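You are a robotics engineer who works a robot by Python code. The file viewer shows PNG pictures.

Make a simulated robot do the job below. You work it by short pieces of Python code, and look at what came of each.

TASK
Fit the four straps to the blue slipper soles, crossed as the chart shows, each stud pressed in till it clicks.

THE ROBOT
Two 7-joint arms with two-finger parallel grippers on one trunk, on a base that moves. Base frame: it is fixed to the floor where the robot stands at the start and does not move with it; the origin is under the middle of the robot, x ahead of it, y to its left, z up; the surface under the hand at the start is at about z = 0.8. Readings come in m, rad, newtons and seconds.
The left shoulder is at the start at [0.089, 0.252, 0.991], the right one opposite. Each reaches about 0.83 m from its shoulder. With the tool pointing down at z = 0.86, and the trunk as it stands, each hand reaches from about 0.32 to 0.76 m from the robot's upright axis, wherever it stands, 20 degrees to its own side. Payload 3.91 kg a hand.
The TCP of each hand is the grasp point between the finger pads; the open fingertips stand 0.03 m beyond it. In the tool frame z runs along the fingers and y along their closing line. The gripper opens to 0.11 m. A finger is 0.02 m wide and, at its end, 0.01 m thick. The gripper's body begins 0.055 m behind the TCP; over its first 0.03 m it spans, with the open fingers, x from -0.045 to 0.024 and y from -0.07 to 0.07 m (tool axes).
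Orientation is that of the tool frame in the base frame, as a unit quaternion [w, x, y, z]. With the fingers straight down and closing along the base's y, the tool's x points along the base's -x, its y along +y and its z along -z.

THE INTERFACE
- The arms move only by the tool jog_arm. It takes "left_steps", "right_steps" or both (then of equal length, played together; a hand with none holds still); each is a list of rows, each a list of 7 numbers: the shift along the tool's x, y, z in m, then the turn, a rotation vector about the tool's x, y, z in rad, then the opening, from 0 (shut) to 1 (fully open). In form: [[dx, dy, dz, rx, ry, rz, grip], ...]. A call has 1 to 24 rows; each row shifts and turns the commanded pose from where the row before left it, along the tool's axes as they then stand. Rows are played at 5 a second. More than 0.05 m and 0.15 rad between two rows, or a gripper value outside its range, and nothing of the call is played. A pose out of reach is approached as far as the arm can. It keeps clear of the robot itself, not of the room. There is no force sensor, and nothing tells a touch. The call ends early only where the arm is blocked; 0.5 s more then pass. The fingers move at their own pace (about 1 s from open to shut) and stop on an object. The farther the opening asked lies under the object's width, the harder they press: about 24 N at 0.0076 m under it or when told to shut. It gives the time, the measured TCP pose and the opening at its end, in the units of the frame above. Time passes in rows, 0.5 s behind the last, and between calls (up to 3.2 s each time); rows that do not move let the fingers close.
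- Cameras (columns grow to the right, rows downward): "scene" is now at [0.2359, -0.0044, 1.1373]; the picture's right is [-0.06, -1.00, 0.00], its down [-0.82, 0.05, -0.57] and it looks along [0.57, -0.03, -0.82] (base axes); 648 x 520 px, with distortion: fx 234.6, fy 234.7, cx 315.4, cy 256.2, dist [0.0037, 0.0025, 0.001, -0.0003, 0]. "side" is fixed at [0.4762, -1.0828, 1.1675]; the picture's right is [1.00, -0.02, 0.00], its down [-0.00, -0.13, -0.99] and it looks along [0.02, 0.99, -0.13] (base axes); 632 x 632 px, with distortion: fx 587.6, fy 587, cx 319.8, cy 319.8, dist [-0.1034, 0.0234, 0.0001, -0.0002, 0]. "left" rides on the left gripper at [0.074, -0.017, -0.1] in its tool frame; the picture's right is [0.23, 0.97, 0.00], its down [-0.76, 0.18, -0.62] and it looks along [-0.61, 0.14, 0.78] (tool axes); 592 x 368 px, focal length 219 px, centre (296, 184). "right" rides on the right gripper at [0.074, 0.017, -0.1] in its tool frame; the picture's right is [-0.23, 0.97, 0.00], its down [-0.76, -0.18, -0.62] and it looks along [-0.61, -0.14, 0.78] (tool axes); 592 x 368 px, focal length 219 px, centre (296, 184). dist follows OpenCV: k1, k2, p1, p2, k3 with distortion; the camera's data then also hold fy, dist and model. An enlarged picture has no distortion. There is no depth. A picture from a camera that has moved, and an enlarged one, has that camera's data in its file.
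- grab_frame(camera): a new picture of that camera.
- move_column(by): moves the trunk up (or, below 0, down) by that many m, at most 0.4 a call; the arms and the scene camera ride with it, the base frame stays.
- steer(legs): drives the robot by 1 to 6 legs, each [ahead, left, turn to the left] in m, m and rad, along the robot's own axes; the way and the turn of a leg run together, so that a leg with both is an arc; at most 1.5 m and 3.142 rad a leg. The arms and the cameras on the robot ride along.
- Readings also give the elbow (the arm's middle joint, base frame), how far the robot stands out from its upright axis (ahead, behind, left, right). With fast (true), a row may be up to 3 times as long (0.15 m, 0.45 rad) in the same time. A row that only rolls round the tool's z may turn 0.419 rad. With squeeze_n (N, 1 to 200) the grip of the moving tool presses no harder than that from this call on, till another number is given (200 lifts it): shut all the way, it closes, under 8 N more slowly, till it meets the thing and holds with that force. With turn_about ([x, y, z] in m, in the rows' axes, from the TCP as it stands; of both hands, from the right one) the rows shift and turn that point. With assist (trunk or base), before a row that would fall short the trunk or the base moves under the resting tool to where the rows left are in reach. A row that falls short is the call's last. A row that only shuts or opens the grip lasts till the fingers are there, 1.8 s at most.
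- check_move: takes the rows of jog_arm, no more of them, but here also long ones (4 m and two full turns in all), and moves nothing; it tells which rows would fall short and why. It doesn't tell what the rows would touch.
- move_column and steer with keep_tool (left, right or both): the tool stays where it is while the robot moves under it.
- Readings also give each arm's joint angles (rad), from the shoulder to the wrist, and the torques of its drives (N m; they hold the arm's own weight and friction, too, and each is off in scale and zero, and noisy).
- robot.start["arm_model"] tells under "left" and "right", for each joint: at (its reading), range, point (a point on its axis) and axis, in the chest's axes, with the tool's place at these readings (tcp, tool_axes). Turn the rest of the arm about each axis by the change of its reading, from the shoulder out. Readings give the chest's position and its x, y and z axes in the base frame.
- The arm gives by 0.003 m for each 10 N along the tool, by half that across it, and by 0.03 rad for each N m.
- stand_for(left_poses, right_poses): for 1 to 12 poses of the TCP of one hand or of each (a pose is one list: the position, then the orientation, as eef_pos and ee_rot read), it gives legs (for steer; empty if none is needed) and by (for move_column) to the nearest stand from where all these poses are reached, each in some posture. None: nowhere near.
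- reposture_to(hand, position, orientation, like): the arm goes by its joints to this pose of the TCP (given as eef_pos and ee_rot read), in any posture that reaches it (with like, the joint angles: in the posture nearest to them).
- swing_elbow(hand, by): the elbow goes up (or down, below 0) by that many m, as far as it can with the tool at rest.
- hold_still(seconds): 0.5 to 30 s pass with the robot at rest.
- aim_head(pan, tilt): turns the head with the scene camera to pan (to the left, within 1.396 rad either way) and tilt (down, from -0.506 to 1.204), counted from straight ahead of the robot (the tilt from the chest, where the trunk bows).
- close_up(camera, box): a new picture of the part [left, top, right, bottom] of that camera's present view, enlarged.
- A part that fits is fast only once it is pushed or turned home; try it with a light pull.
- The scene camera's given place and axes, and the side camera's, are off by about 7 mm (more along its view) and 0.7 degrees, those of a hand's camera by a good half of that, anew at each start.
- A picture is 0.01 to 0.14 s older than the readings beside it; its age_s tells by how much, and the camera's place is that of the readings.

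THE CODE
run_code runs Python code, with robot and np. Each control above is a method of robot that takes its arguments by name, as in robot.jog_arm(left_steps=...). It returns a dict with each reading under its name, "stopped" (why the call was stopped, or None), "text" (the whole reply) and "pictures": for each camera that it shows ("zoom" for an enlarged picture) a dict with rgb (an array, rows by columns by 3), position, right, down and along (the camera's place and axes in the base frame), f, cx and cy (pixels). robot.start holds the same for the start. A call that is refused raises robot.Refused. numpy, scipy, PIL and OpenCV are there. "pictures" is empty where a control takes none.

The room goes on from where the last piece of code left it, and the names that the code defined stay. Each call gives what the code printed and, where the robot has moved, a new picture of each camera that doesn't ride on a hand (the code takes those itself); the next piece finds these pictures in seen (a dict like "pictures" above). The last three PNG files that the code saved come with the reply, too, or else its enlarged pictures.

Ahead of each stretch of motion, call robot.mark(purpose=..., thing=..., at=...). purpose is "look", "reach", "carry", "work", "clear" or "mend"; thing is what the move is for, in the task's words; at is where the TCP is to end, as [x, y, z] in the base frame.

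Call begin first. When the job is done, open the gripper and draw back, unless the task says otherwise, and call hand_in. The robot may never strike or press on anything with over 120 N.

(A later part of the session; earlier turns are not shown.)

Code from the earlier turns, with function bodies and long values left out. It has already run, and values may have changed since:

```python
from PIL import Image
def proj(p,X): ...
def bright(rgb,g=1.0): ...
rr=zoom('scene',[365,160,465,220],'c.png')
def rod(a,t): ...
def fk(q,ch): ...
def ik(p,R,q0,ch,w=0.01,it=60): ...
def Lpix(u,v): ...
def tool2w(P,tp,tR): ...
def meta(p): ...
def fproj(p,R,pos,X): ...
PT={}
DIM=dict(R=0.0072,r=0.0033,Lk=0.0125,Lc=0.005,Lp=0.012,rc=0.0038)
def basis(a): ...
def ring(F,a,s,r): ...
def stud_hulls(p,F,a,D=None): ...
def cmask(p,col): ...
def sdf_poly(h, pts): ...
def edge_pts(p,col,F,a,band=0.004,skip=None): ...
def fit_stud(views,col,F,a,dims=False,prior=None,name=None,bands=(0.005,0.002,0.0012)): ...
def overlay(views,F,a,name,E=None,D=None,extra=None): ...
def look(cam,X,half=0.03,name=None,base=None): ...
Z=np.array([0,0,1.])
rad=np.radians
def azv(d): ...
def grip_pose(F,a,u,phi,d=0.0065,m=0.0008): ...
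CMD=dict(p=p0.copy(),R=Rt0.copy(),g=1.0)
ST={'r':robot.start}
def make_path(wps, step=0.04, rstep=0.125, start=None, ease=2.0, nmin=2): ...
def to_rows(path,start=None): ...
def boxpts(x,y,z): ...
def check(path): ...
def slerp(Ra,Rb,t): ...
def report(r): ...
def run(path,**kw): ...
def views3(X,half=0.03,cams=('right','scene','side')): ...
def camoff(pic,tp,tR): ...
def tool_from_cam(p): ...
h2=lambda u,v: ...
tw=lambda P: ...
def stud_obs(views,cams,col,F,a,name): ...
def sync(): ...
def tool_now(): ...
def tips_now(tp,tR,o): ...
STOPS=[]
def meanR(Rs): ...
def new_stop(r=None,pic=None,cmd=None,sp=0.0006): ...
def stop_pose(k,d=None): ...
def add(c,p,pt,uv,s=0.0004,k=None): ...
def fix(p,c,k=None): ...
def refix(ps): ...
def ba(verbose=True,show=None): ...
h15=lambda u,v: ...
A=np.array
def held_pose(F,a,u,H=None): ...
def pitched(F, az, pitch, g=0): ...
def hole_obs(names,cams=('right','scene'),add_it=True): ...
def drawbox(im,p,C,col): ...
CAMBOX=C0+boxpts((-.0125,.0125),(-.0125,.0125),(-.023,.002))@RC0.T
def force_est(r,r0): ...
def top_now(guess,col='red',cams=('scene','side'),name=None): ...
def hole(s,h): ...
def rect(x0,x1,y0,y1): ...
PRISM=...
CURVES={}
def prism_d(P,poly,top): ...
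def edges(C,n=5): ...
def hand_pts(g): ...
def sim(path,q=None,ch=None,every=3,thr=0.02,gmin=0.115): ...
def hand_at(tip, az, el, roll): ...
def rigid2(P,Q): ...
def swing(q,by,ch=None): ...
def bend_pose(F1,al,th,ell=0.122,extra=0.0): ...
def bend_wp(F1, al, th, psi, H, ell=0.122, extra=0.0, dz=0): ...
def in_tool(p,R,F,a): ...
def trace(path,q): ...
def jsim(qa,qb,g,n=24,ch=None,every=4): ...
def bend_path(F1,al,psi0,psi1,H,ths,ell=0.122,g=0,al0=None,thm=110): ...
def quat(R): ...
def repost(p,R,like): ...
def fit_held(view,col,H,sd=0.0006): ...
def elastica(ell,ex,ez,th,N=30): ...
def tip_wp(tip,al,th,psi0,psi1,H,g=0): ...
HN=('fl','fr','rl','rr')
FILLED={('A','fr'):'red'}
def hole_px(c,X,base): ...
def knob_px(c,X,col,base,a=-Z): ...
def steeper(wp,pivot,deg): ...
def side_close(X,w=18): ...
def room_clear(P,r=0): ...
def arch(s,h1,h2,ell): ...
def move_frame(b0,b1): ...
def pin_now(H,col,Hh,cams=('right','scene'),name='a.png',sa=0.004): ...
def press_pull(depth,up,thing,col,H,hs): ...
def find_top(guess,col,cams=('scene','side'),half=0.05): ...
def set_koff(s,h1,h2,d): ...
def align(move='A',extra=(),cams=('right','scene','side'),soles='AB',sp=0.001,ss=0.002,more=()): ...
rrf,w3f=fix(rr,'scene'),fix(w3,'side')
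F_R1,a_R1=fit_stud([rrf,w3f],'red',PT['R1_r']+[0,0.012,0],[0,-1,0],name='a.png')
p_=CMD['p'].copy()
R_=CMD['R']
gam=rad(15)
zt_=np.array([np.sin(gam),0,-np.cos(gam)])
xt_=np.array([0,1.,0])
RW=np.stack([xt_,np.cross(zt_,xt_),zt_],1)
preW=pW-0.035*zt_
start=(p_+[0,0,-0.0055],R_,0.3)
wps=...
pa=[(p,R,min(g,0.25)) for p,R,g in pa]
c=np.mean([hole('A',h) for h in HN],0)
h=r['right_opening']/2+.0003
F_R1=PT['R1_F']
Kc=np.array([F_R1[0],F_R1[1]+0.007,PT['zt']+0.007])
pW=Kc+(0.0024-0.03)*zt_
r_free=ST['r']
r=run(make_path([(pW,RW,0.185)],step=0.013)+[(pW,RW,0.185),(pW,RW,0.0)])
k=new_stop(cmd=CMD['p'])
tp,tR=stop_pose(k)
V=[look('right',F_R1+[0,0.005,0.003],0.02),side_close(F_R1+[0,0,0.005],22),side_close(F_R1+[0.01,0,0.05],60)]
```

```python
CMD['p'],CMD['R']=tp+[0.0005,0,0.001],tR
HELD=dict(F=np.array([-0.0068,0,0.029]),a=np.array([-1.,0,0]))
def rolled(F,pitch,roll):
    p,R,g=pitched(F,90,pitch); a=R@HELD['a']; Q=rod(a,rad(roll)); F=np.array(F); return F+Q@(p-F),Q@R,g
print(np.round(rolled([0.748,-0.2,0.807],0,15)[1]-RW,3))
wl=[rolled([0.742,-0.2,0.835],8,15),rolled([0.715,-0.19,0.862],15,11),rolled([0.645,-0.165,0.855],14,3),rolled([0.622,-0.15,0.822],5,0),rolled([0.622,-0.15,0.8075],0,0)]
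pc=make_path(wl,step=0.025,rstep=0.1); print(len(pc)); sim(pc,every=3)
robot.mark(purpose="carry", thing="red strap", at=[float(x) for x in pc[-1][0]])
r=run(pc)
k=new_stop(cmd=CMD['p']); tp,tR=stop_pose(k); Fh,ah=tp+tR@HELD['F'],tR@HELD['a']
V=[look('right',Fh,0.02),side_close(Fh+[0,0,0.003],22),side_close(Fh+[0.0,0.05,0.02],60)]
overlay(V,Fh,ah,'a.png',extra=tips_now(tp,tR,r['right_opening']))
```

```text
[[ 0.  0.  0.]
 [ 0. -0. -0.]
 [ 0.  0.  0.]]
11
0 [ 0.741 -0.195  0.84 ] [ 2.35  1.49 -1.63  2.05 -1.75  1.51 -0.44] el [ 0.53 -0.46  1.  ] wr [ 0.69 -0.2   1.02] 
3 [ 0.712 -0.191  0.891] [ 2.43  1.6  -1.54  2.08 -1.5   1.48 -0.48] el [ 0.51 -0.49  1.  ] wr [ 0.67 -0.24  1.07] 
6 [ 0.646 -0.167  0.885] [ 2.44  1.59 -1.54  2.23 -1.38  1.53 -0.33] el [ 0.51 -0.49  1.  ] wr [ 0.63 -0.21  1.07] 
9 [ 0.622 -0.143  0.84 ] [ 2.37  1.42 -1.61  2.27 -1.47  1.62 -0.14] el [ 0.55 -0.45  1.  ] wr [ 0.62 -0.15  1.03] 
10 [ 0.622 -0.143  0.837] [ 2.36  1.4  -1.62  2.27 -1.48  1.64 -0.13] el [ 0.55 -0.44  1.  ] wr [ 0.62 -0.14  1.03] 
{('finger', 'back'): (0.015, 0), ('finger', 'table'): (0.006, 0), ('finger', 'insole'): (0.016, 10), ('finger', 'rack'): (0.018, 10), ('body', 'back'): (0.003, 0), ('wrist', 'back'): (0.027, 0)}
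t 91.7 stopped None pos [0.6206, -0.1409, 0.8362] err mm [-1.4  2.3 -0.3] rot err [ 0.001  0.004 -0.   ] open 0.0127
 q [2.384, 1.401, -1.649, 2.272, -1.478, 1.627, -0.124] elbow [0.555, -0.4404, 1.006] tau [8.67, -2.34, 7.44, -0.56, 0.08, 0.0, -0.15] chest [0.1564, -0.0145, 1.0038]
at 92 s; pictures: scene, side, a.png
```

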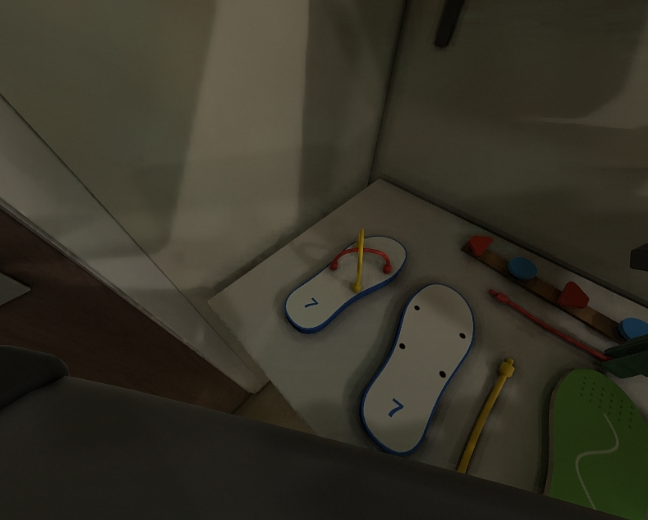

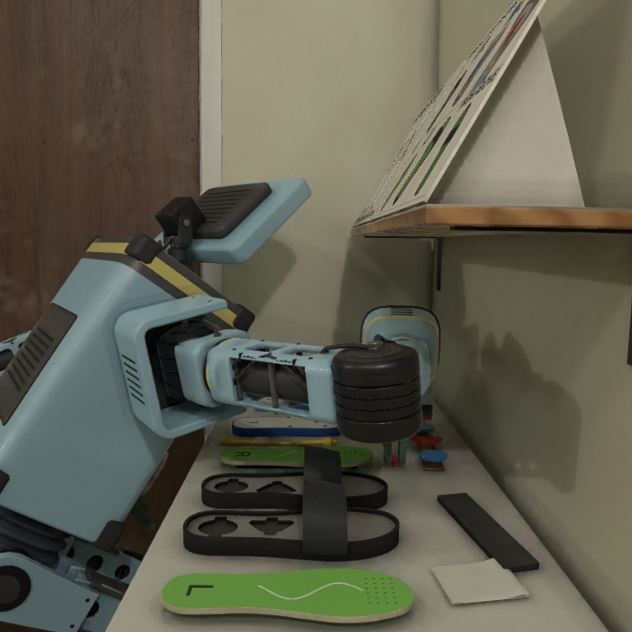

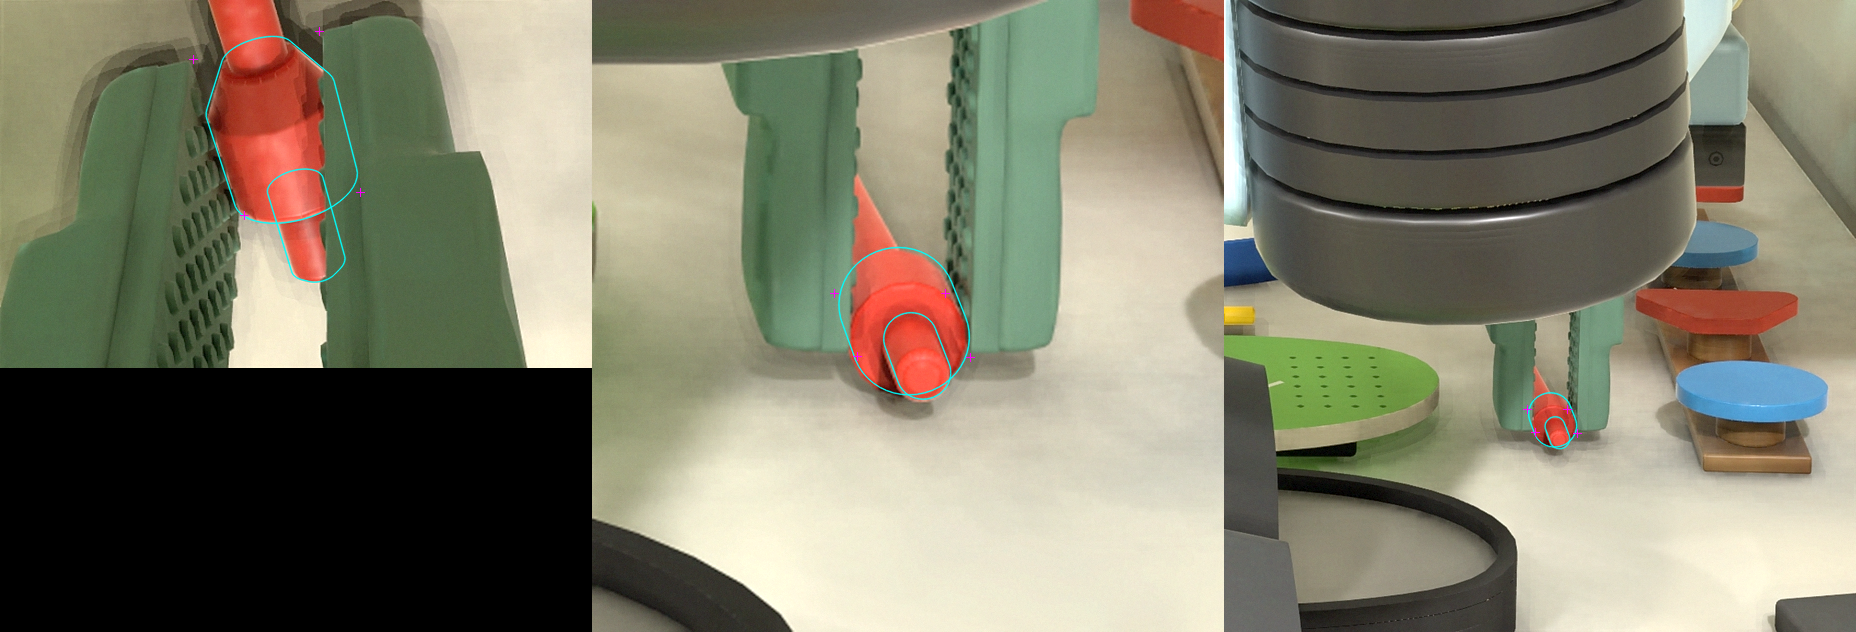

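```python
CMD['p'],CMD['R']=tp,tR
F_=np.array([Fh[0],Fh[1],0.807]); pg,Rg=grip_pose(F_,[0,-1,0],Z,63,d=0.0062,m=0.001)
up=np.array([0,0,0.003])
path=[(tp,tR,0.25)]+make_path([(pg+up,Rg,0.25)],start=(tp,tR,0.25),rstep=0.13,ease=1.2); sim(path,every=0)
robot.mark(purpose="reach", thing="red strap", at=[float(x) for x in pg])
r=run(path)
k=new_stop(cmd=CMD['p']); tp,tR=stop_pose(k)
V=[look('right',F_,0.02),side_close(F_+[0,0,0.003],22),look('scene',F_+[0,0.01,0],0.03)]
F,a=fit_stud(V[:2],'red',F_,[0,-1,0],prior=lambda FF,aa:np.r_[(FF[2]-0.8069)/0.0001,aa[2]/0.002,(FF-F_)/0.003]); print(F,a,F-F_)
overlay(V,F,a,'a.png',extra=tips_now(tp,tR,r['right_opening']))
```

```text
{('finger', 'table'): (0.004, 5), ('finger', 'insole'): (0.007, 0), ('finger', 'rack'): (0.01, 5)}
t 93.6 stopped None pos [0.622, -0.1253, 0.8345] err mm [ 0.8 -0.2 -0.6] rot err [-0.001 -0.002 -0.001] open 0.0277
 q [2.405, 1.056, -1.778, 2.138, -1.468, 1.963, 0.079] elbow [0.6174, -0.3482, 1.0258] tau [12.35, -1.75, 7.49, -0.48, 0.0, 0.29, -0.15] chest [0.1564, -0.0147, 1.0042]
[ 0.62125429 -0.14873365  0.80668858] [-0.00266785 -0.99999321  0.00254198] [ 3.64645825e-05 -1.48305604e-04 -3.11422518e-04]
at 94 s; pictures: scene, side, a.png
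```

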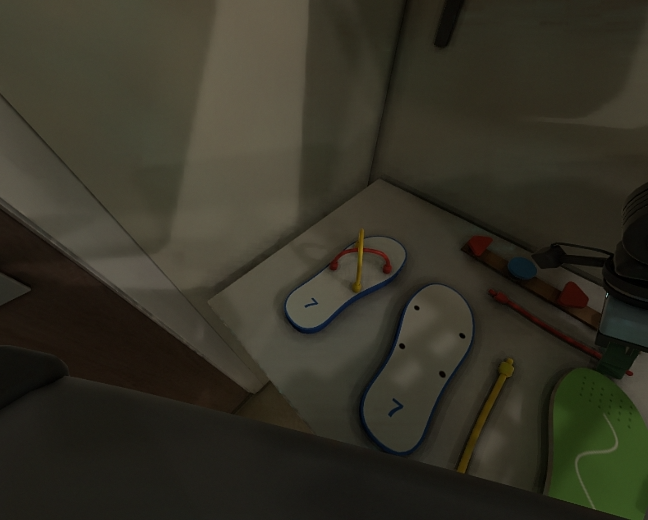

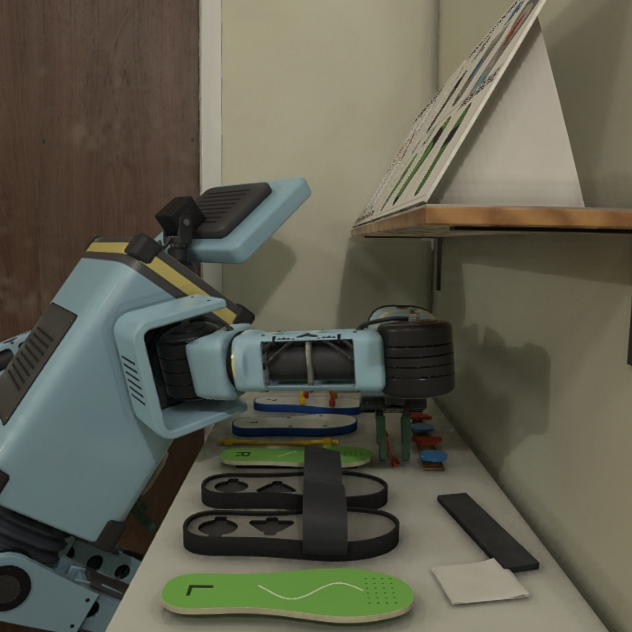

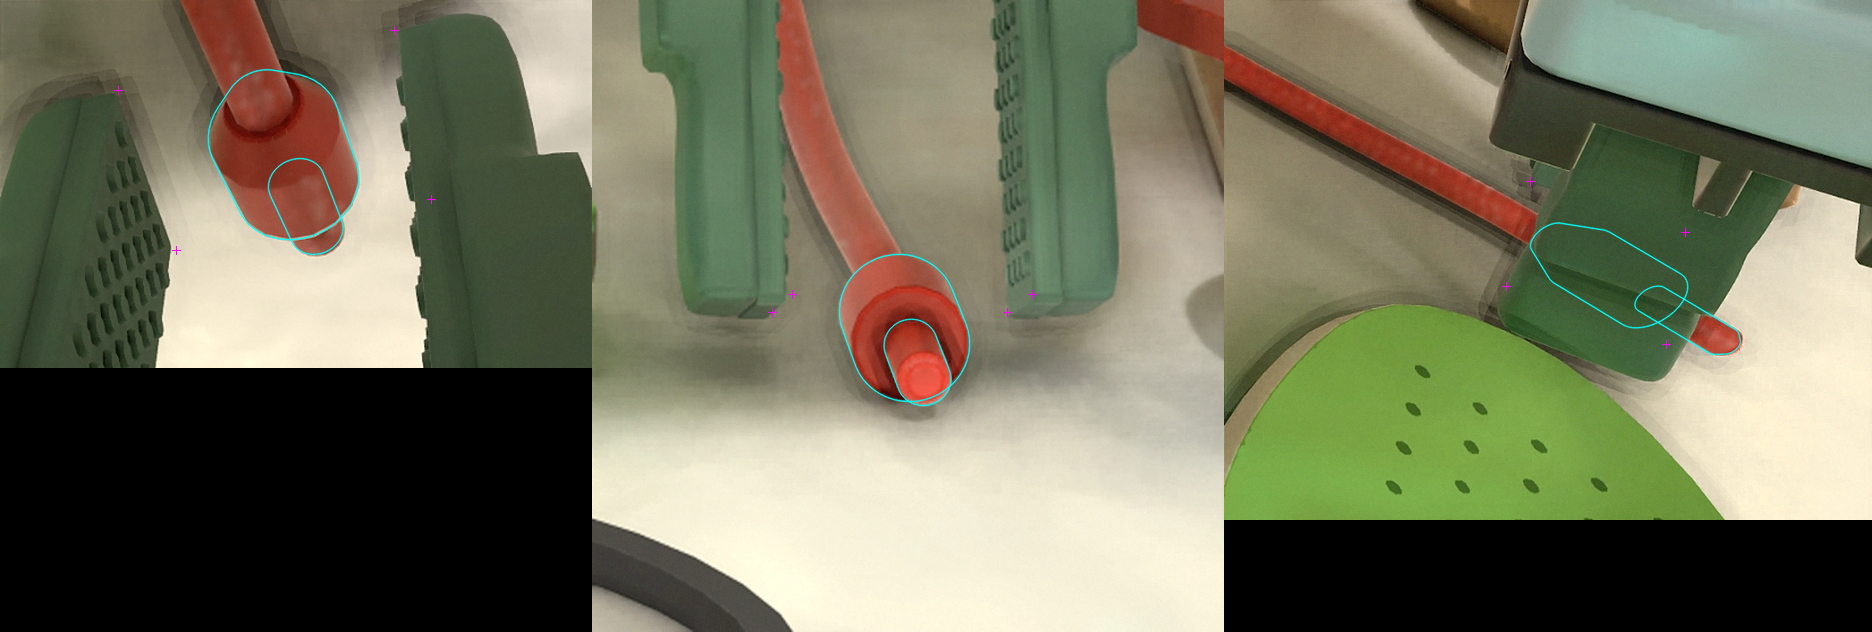

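```python
CMD['p'],CMD['R']=tp,tR
pg,Rg=grip_pose([F[0],F[1],0.8069],[-0.002,-1,0],Z,63,d=0.0064,m=0.001)
r=run([((tp+pg)/2,Rg,0.22),(pg,Rg,0.22),(pg,Rg,0)])
k=new_stop(cmd=CMD['p']); tp,tR=stop_pose(k)
V=[look('right',F,0.02),side_close(F+[0,0,0.003],22),look('scene',F+[0,0.01,0],0.03)]
HELD=fit_held(V[0],'red',in_tool(tp,tR,F,np.array([-.002,-1,0])),sd=0.00005); print(HELD); HELD['F'][1]=0.0002
overlay(V,tp+tR@HELD['F'],tR@HELD['a'],'a.png',extra=tips_now(tp,tR,r['right_opening']))
CMD['p'],CMD['R']=tp,tR; Hh=hole('B','fl')
wl=[pitched([0.619,-0.146,0.835],91,10),pitched([0.60,-0.10,0.864],98,38),pitched([0.56,-0.02,0.875],110,68),pitched(Hh+[0.012,-0.022,0.042],121,87),pitched(Hh+[0,0,0.021],124,90)]
pc=make_path(wl,rstep=0.13); print(len(pc)); qc=sim(pc,every=3); check(pc)
```

```text
t 95.0 stopped None pos [0.6213, -0.1241, 0.8322] err mm [-0.   1.1  0.4] rot err [-0.003 -0.     0.001] open 0.0128
 q [2.477, 1.042, -1.878, 2.135, -1.456, 1.913, 0.073] elbow [0.6134, -0.3434, 1.0368] tau [12.02, -2.93, 6.72, -1.25, -0.24, 0.16, -0.08] chest [0.1564, -0.015, 1.0045]
{'F': array([-0.00986622,  0.00022725,  0.03336104]), 'a': array([-8.88244778e-01,  6.13354484e-04,  4.59370044e-01])}
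16
0 [ 0.621 -0.126  0.839] [ 2.49  1.06 -1.86  2.15 -1.44  1.91  0.06] el [ 0.61 -0.35  1.04] wr [ 0.62 -0.04  1.01] 
3 [ 0.613 -0.12   0.883] [ 2.58  1.24 -1.73  2.23 -1.36  1.76 -0.07] el [ 0.58 -0.4   1.04] wr [ 0.61 -0.1   1.07] 
6 [ 0.596 -0.091  0.9  ] [ 2.57  1.37 -1.65  2.29 -1.27  1.49 -0.21] el [ 0.56 -0.44  1.03] wr [ 0.6  -0.14  1.08] 
9 [ 0.574 -0.051  0.906] [ 2.51  1.43 -1.64  2.32 -1.14  1.17 -0.43] el [ 0.54 -0.45  1.01] wr [ 0.6  -0.15  1.06] 
12 [0.542 0.012 0.898] [ 2.36  1.35 -1.68  2.3  -0.94  0.81 -0.74] el [ 0.57 -0.43  1.01] wr [ 0.61 -0.12  1.01] 
15 [0.515 0.067 0.863] [ 2.17  1.17 -1.69  2.22 -0.79  0.63 -1.03] el [ 0.6  -0.38  0.99] wr [ 0.61 -0.07  0.95] 
{('finger', 'table'): (0.007, 0), ('finger', 'insole'): (0.015, 0), ('finger', 'rack'): (0.019, 0)}
every row is in reach
at 95 s; pictures: scene, side, a.png
```

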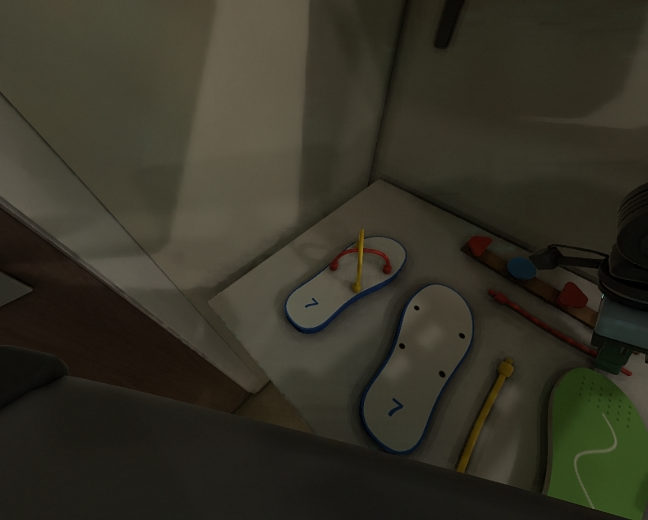

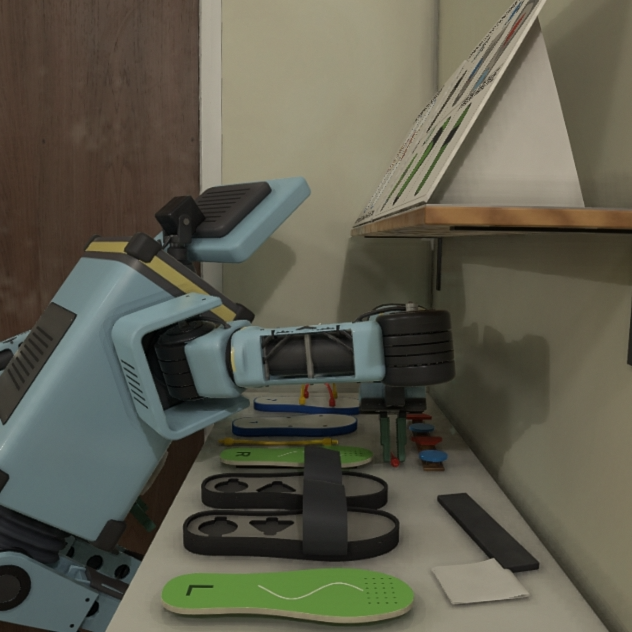

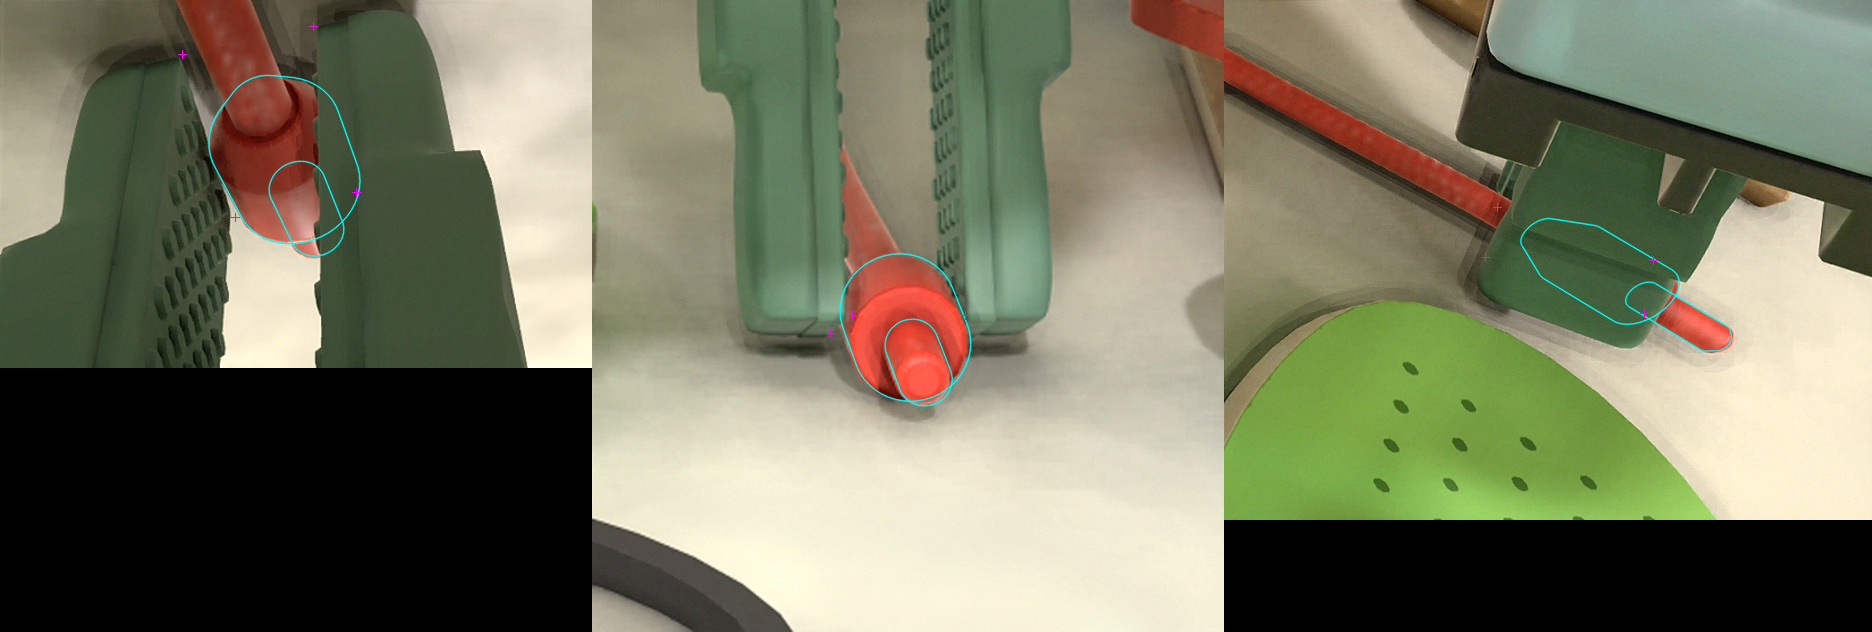

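```python
print(len(pc), np.round(pc[-1][0],4), np.round(CMD['p'],4))
robot.mark(purpose="carry",thing="red strap",at=[float(x) for x in pc[-1][0]])
r=run(pc)
print(r['text'][:900])
k=new_stop(cmd=CMD['p']); tp,tR=align('B'); F,a=pin_now(HELD,'red',hole('B','fl'))
```

```text
16 [0.5155 0.0669 0.8626] [ 0.6212 -0.1248  0.8319]
t 98.7 stopped None pos [0.5173, 0.0675, 0.8612] err mm [ 1.8  0.6 -1.4] rot err [-0.003 -0.003 -0.006] open 0.0128
 q [2.185, 1.169, -1.696, 2.225, -0.796, 0.62, -1.025] elbow [0.6008, -0.3792, 0.9852] tau [12.12, 0.16, 7.58, 0.71, 0.44, -0.65, -0.1] chest [0.1583, -0.0151, 1.0034]
time_s: 98.7
left_eef_pos: [0.0929, 0.1782, 0.562]
left_ee_rot: [0.289, -0.203, 0.935, 0.017]
left_opening: 0.1098
left_joint angles: [-0.717, 0.124, -0.157, 2.429, -0.054, -0.501, 0.009]
left_joint torques: [-6.32, 0.31, -0.49, 6.24, 0.09, 0.85, 0.0]
left_elbow: [-0.2534, 0.0676, 0.8895]
right_eef_pos: [0.5173, 0.0675, 0.8612]
right_ee_rot: [-0.457, 0.404, 0.754, 0.245]
right_opening: 0.0128
right_joint angles: [2.185, 1.169, -1.696, 2.225, -0.796, 0.62, -1.025]
right_joint torques: [12.12, 0.16, 7.58, 0.71, 0.44, -0.65, -0.1]
right_elbow: [0.6008, -0.3792, 0.9852]
right joints allow a turn about the tool's z of: [4.712, -2.094]
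trunk travel left (down, up): [-0.252, 0.263]
robot x, y, heading: [0.0939, -0.0516, 0.575]
stands out: [0.479, 0.321, 0.345, 0.614]
chest position: [0.1583, -0.0151, 1.0034]
chest axes: [[0.6773, 0.4384, -0.5909], [-0.5434, 0.8395, 0.0], [0.496, 0.3211, 0.8068]
used (sigmas) [('right', 'Afl', [1.2, 0.2]), ('right', 'Afr', [0.3, 0.6]), ('right', 'Arl', [0.9, 0.1]), ('right', 'Arr', [1.1, 0.7]), ('right', 'Brl', [-1.2, 0.1]), ('right', 'Brr', [-0.3, -0.7]), ('scene', 'Afr', [0.5, -1.2]), ('scene', 'Arl', [0.6, -2.0]), ('scene', 'Arr', [0.7, -1.6]), ('scene', 'Bfr', [0.3, -0.1]), ('scene', 'Brl', [0.4, -0.5]), ('scene', 'Brr', [0.0, -0.7])] []
stop corr [ 1.6 -0.6  0.8 -0.7  0.2 -2.1] sole shift [ 0.2 -0.2 -0. ] {'B': ([0.2, -0.2], -0.0)}
in tool {'F': array([-0.0107, -0.0001,  0.0347]), 'a': array([-0.8876,  0.0086,  0.4605])} a [ 0.008  0.002 -1.   ] tip-hole [2.  0.1 7.4]
at 99 s; pictures: scene, side, a.png
```

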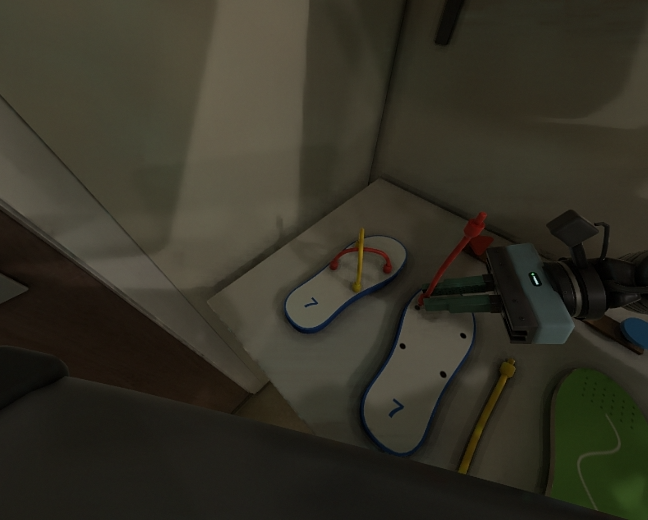

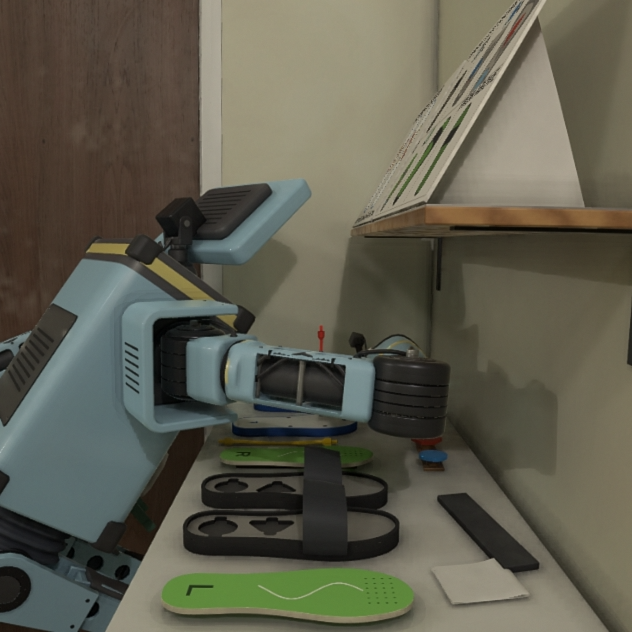

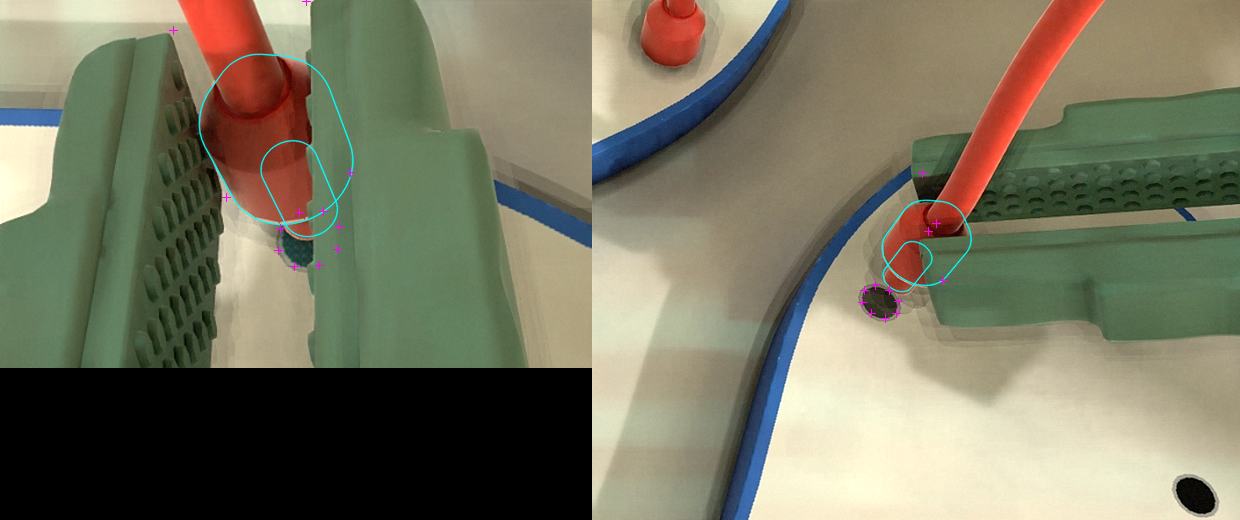

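```python
HELD=in_tool(tp,tR,F,a)
p_=CMD['p'].copy(); R_=CMD['R']; e_=F+a*DIM['Lp']-hole('B','fl')
tgt=p_+[-e_[0],-e_[1],-0.0052]
robot.mark(purpose="carry",thing="red strap",at=[float(x) for x in tgt])
r=run([(p_+[-e_[0]*0.8,-e_[1]*0.8,-0.0025],R_,0),(tgt,R_,0)])
k=new_stop(cmd=CMD['p']); tp,tR=align('B'); F,a=pin_now(HELD,'red',hole('B','fl'))
```

```text
t 99.5 stopped None pos [0.5156, 0.0663, 0.8546] err mm [ 2.1 -0.5 -2.8] rot err [-0.004 -0.002 -0.005] open 0.0128
 q [2.173, 1.173, -1.702, 2.231, -0.806, 0.611, -1.03] elbow [0.6027, -0.3813, 0.9835] tau [11.84, -0.12, 7.54, 0.66, 0.41, -0.61, -0.09] chest [0.1583, -0.0151, 1.0034]
used (sigmas) [('right', 'Afl', [1.1, 0.0]), ('right', 'Afr', [0.2, 0.5]), ('right', 'Arl', [1.0, 0.2]), ('right', 'Arr', [1.0, 0.8]), ('right', 'Brl', [-1.0, 0.2]), ('right', 'Brr', [-0.5, -0.7]), ('scene', 'Afr', [0.5, -1.2]), ('scene', 'Arl', [0.7, -2.0]), ('scene', 'Arr', [0.7, -1.5]), ('scene', 'Bfr', [0.2, -0.1]), ('scene', 'Brl', [0.4, -0.5]), ('scene', 'Brr', [-0.0, -0.7])] []
stop corr [ 1.4 -1.2  0.8 -0.7  0.2 -1.9] sole shift [0.  0.1 0. ] {'B': ([0.2, -0.1], -0.0)}
in tool {'F': array([-0.0111, -0.0001,  0.0348]), 'a': array([-0.8885,  0.0052,  0.4589])} a [ 0.005 -0.002 -1.   ] tip-hole [-0.2 -1.   1.3]
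at 100 s; pictures: scene, side, a.png
```

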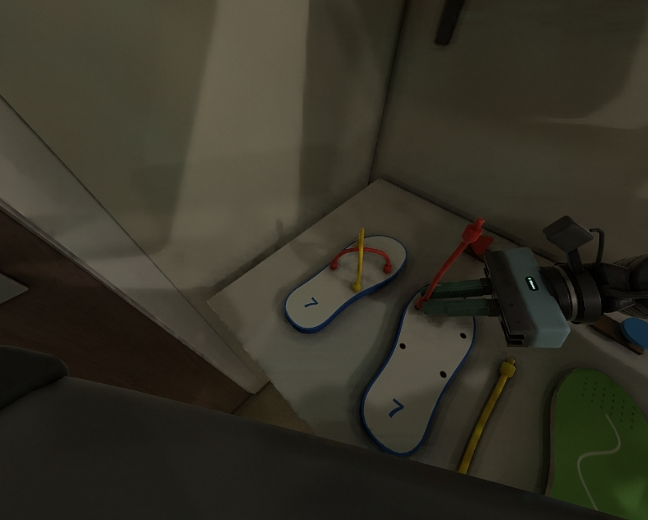

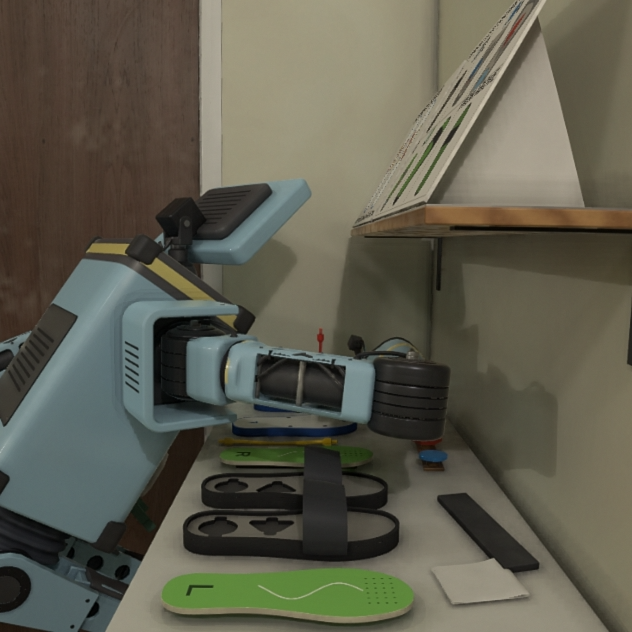

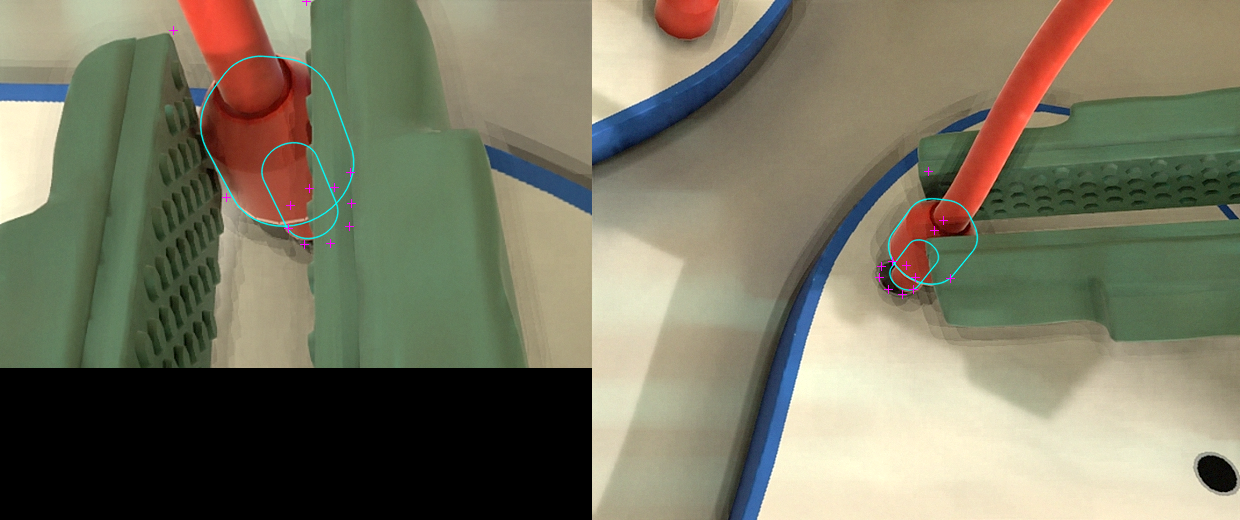

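```python
r_free=ST['r']
p_=CMD['p'].copy(); R_=CMD['R']; e_=F+a*DIM['Lp']-hole('B','fl')
tgt=p_+[-e_[0],-e_[1],-0.0065]
robot.mark(purpose="work",thing="red strap stud into the sole",at=[float(x) for x in tgt])
r=run([(p_+[-e_[0],-e_[1],-0.001],R_,0),(p_+[-e_[0],-e_[1],-0.0037],R_,0),(tgt,R_,0)])
print('F',np.round(force_est(r,r_free),1))
k=new_stop(cmd=CMD['p']); tp,tR=align('B'); F,a=pin_now(HELD,'red',hole('B','fl'))
```

```text
t 100.6 stopped None pos [0.5146, 0.0673, 0.8499] err mm [ 1.  -0.5 -1. ] rot err [ 0.001 -0.002 -0.006] open 0.0128
 q [2.157, 1.169, -1.703, 2.229, -0.812, 0.6, -1.04] elbow [0.599, -0.3768, 0.9803] tau [10.19, -0.33, 6.59, 0.61, 0.38, -0.06, -0.16] chest [0.1583, -0.015, 1.0034]
F [1.1 0.8 2.7]
used (sigmas) [('right', 'Afl', [1.2, 0.2]), ('right', 'Afr', [0.1, 0.6]), ('right', 'Arl', [1.0, 0.0]), ('right', 'Arr', [1.1, 0.7]), ('right', 'Brl', [-1.7, -0.5]), ('scene', 'Afr', [0.5, -1.3]), ('scene', 'Arl', [0.7, -2.1]), ('scene', 'Arr', [0.8, -1.7]), ('scene', 'Bfr', [0.4, 0.1]), ('scene', 'Brl', [0.3, -0.7]), ('scene', 'Brr', [-0.1, -0.7])] []
stop corr [ 1.8 -1.1  1.1 -0.5  0.3 -1.7] sole shift [-0.7 -0.7 -0.1] {'B': ([-0.5, -0.8], -0.1)}
in tool {'F': array([-0.0109,  0.0001,  0.0346]), 'a': array([-0.8925,  0.0222,  0.4506])} a [ 0.025  0.004 -1.   ] tip-hole [ 1.   0.7 -3.4]
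at 101 s; pictures: scene, side, a.png
```

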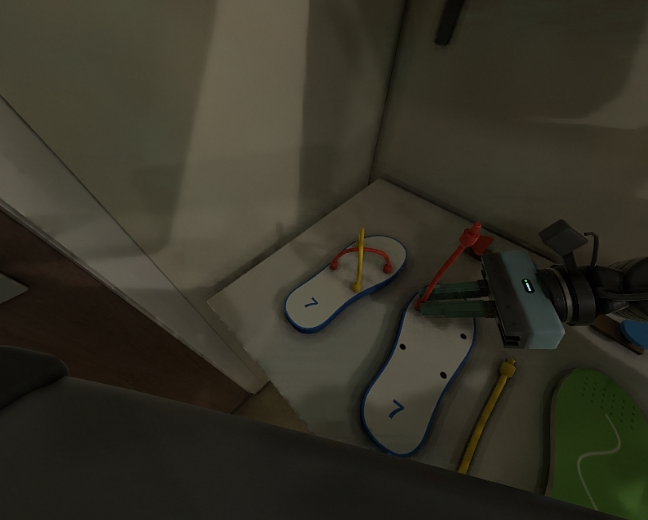

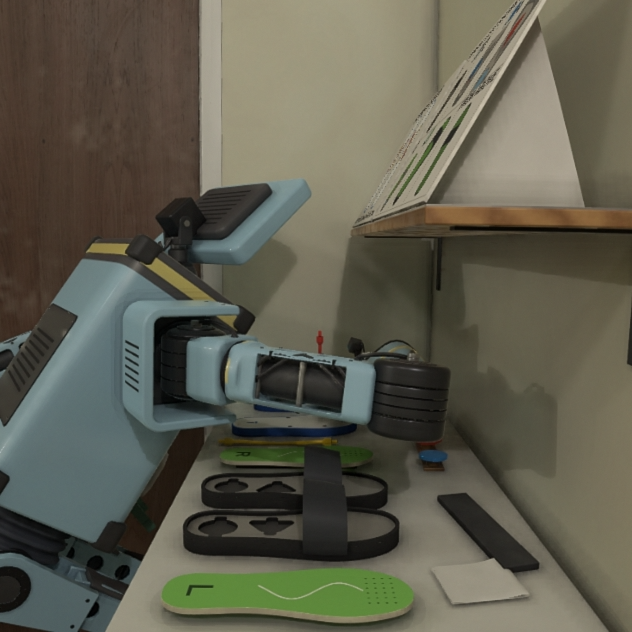

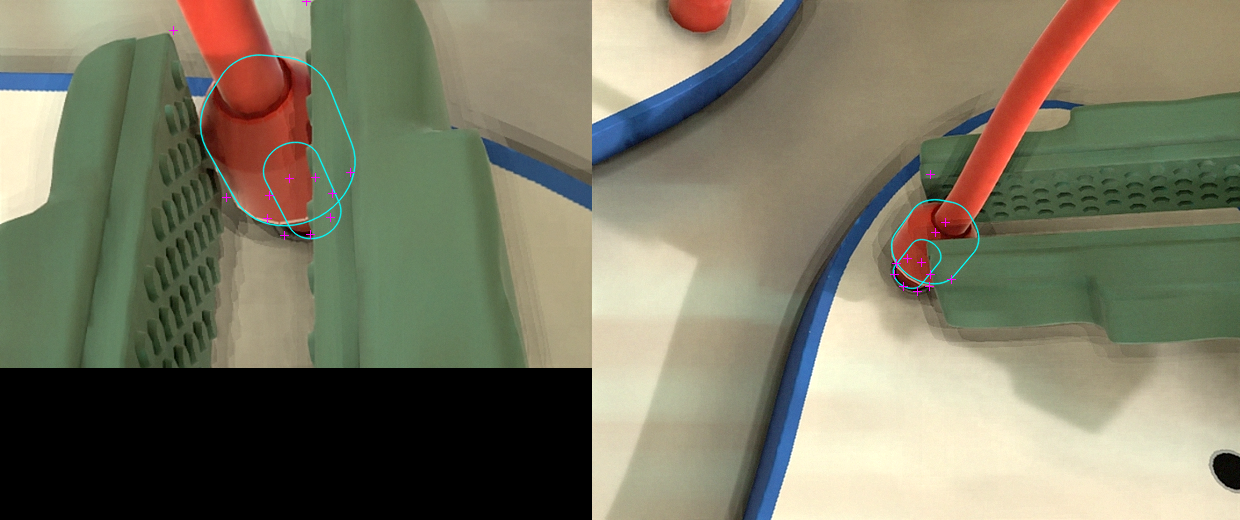

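```python
press_pull(0.013,0.0055,"red strap stud into the sole",'red',HELD,('B','fl'))
```

```text
t 101.7 stopped None pos [0.5159, 0.0674, 0.8401] err mm [ 2.3 -0.4  2.2] rot err [0.011 0.004 0.001] open 0.0128
 q [2.115, 1.168, -1.693, 2.215, -0.792, 0.595, -1.096] elbow [0.5988, -0.3769, 0.9733] tau [8.2, 0.65, 4.13, -0.5, -0.52, 0.55, -0.1] chest [0.1579, -0.0151, 1.0034]
F [-0.6  2.5  9.5]
F-hole [-0.7  1.9 -2.4]
overtravel 0.0023803068007731687
t 102.6 stopped None pos [0.5159, 0.0674, 0.8462] err mm [ 2.3 -0.4 -1.2] rot err [-0.003 -0.004 -0.001] open 0.0128
 q [2.14, 1.164, -1.693, 2.218, -0.808, 0.607, -1.058] elbow [0.6008, -0.3785, 0.9755] tau [11.87, -0.45, 8.29, 0.48, 0.76, -0.57, -0.11] chest [0.1584, -0.015, 1.0033]
F [ 0.6  0.4 -1.7]
at 103 s; pictures: scene, side, a.png
```

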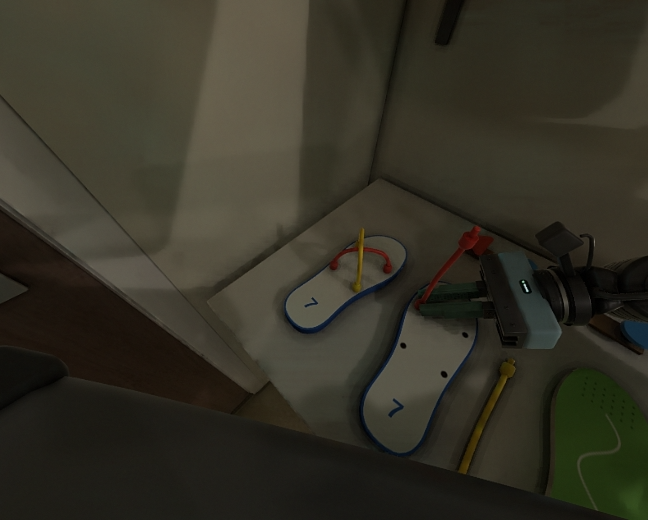

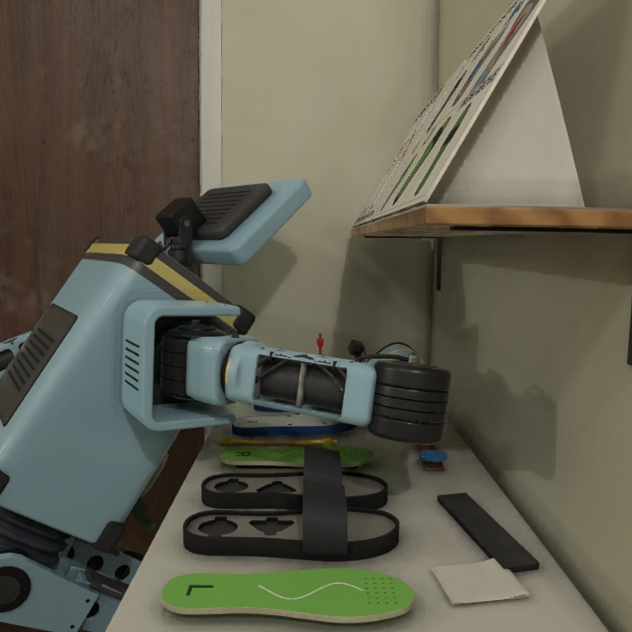

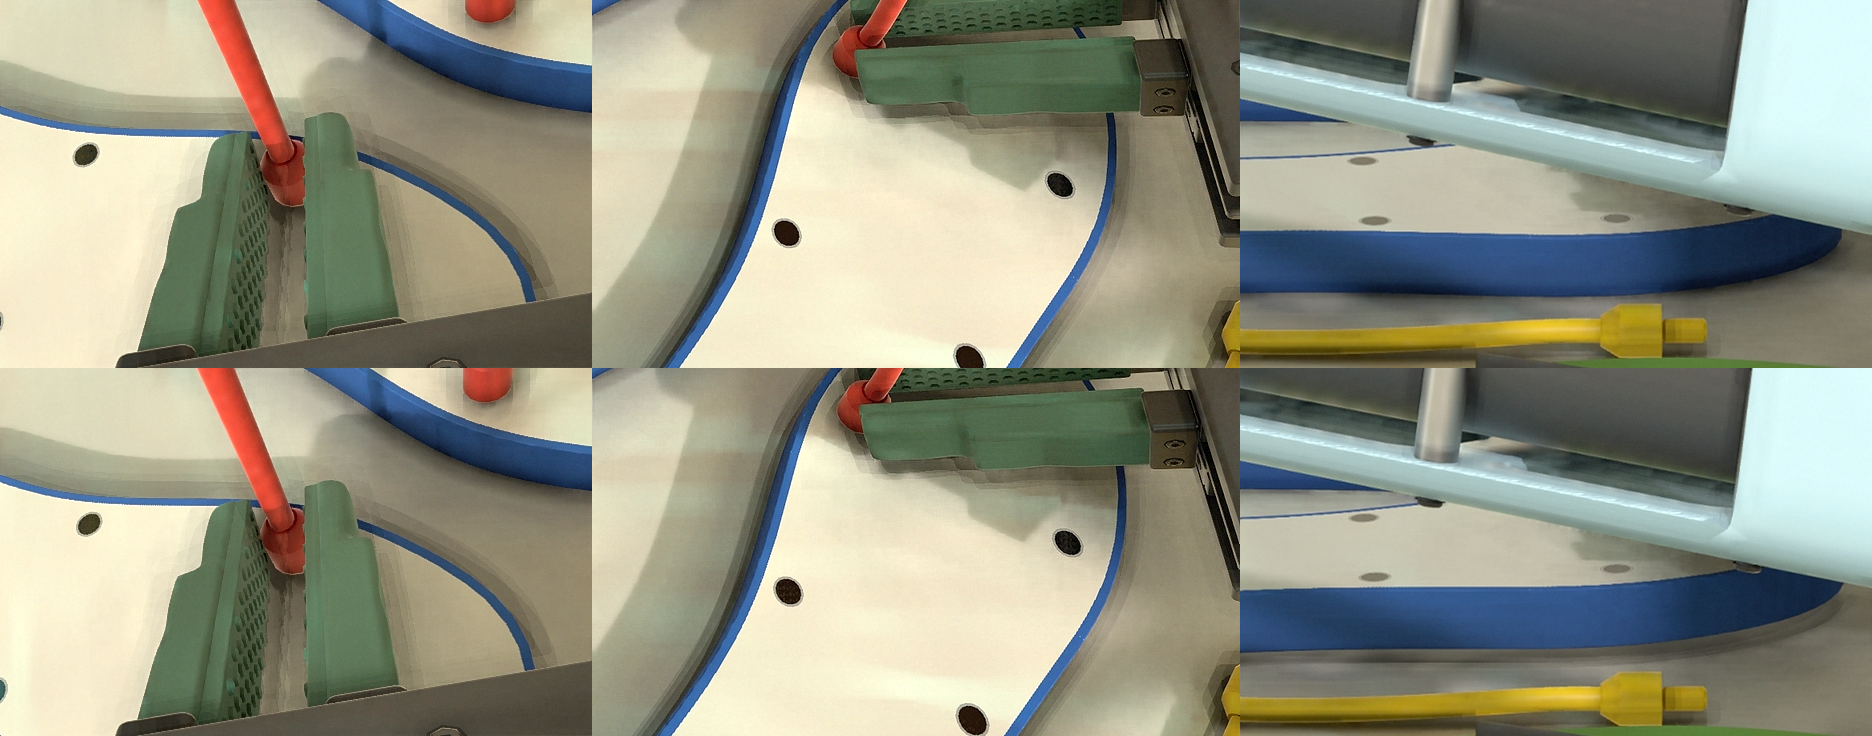

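```python
tp,tR=stop_pose(len(STOPS)-1); Fh=tp+tR@HELD['F']
A1=look('right',Fh,0.016); B1=look('scene',Fh,0.02)
Image.fromarray(np.hstack([np.pad(bright(x['rgb']),((0,520-x['rgb'].shape[0]),(0,0),(0,0))) for x in (A1,B1)])).save('a.png')
print(np.round((Fh-hole('B','fl'))*1000,1))
```

```text
[-0.9  1.9  3.7]
at 103 s; pictures: a.png
```

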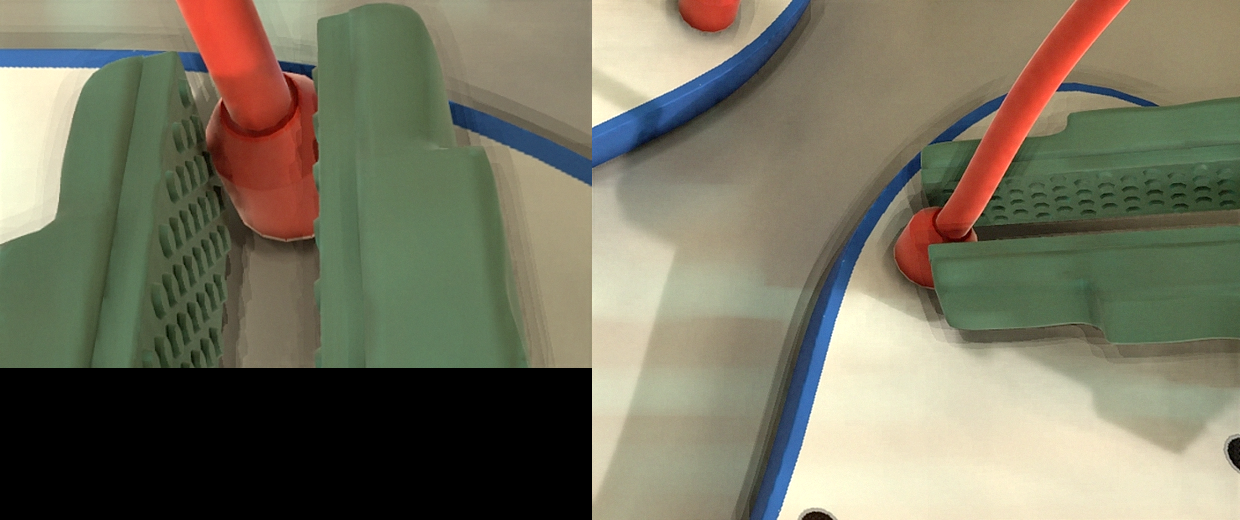

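```python
FILLED[('B','fl')]='red'
Hh=hole('B','fl'); Ft,at=top_now(Hh+[0,0,0.158],'red',name='a.png')
print(np.round(Ft-Hh,4))
import re
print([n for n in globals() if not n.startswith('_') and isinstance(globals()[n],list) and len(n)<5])
print(CURVES.keys(),PRISM.keys())
for n,(poly,top) in PRISM.items(): print(n,np.round(poly.min(0),3),np.round(poly.max(0),3),top)
print(np.round(CAMBOX.min(0),3),np.round(CAMBOX.max(0),3))
```

```text
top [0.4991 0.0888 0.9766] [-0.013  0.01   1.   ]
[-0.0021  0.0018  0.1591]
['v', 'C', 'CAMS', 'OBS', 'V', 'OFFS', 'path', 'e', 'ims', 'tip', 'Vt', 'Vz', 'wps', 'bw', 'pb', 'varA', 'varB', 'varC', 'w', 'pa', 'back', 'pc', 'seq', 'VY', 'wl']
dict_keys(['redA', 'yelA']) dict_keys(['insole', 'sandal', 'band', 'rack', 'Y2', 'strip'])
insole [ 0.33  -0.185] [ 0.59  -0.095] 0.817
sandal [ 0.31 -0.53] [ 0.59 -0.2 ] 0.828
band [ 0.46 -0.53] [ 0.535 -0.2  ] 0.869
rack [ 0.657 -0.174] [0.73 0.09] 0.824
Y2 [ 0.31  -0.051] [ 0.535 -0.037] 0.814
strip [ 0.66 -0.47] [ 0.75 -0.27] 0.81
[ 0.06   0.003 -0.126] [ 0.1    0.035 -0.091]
at 103 s; pictures: a.png
```

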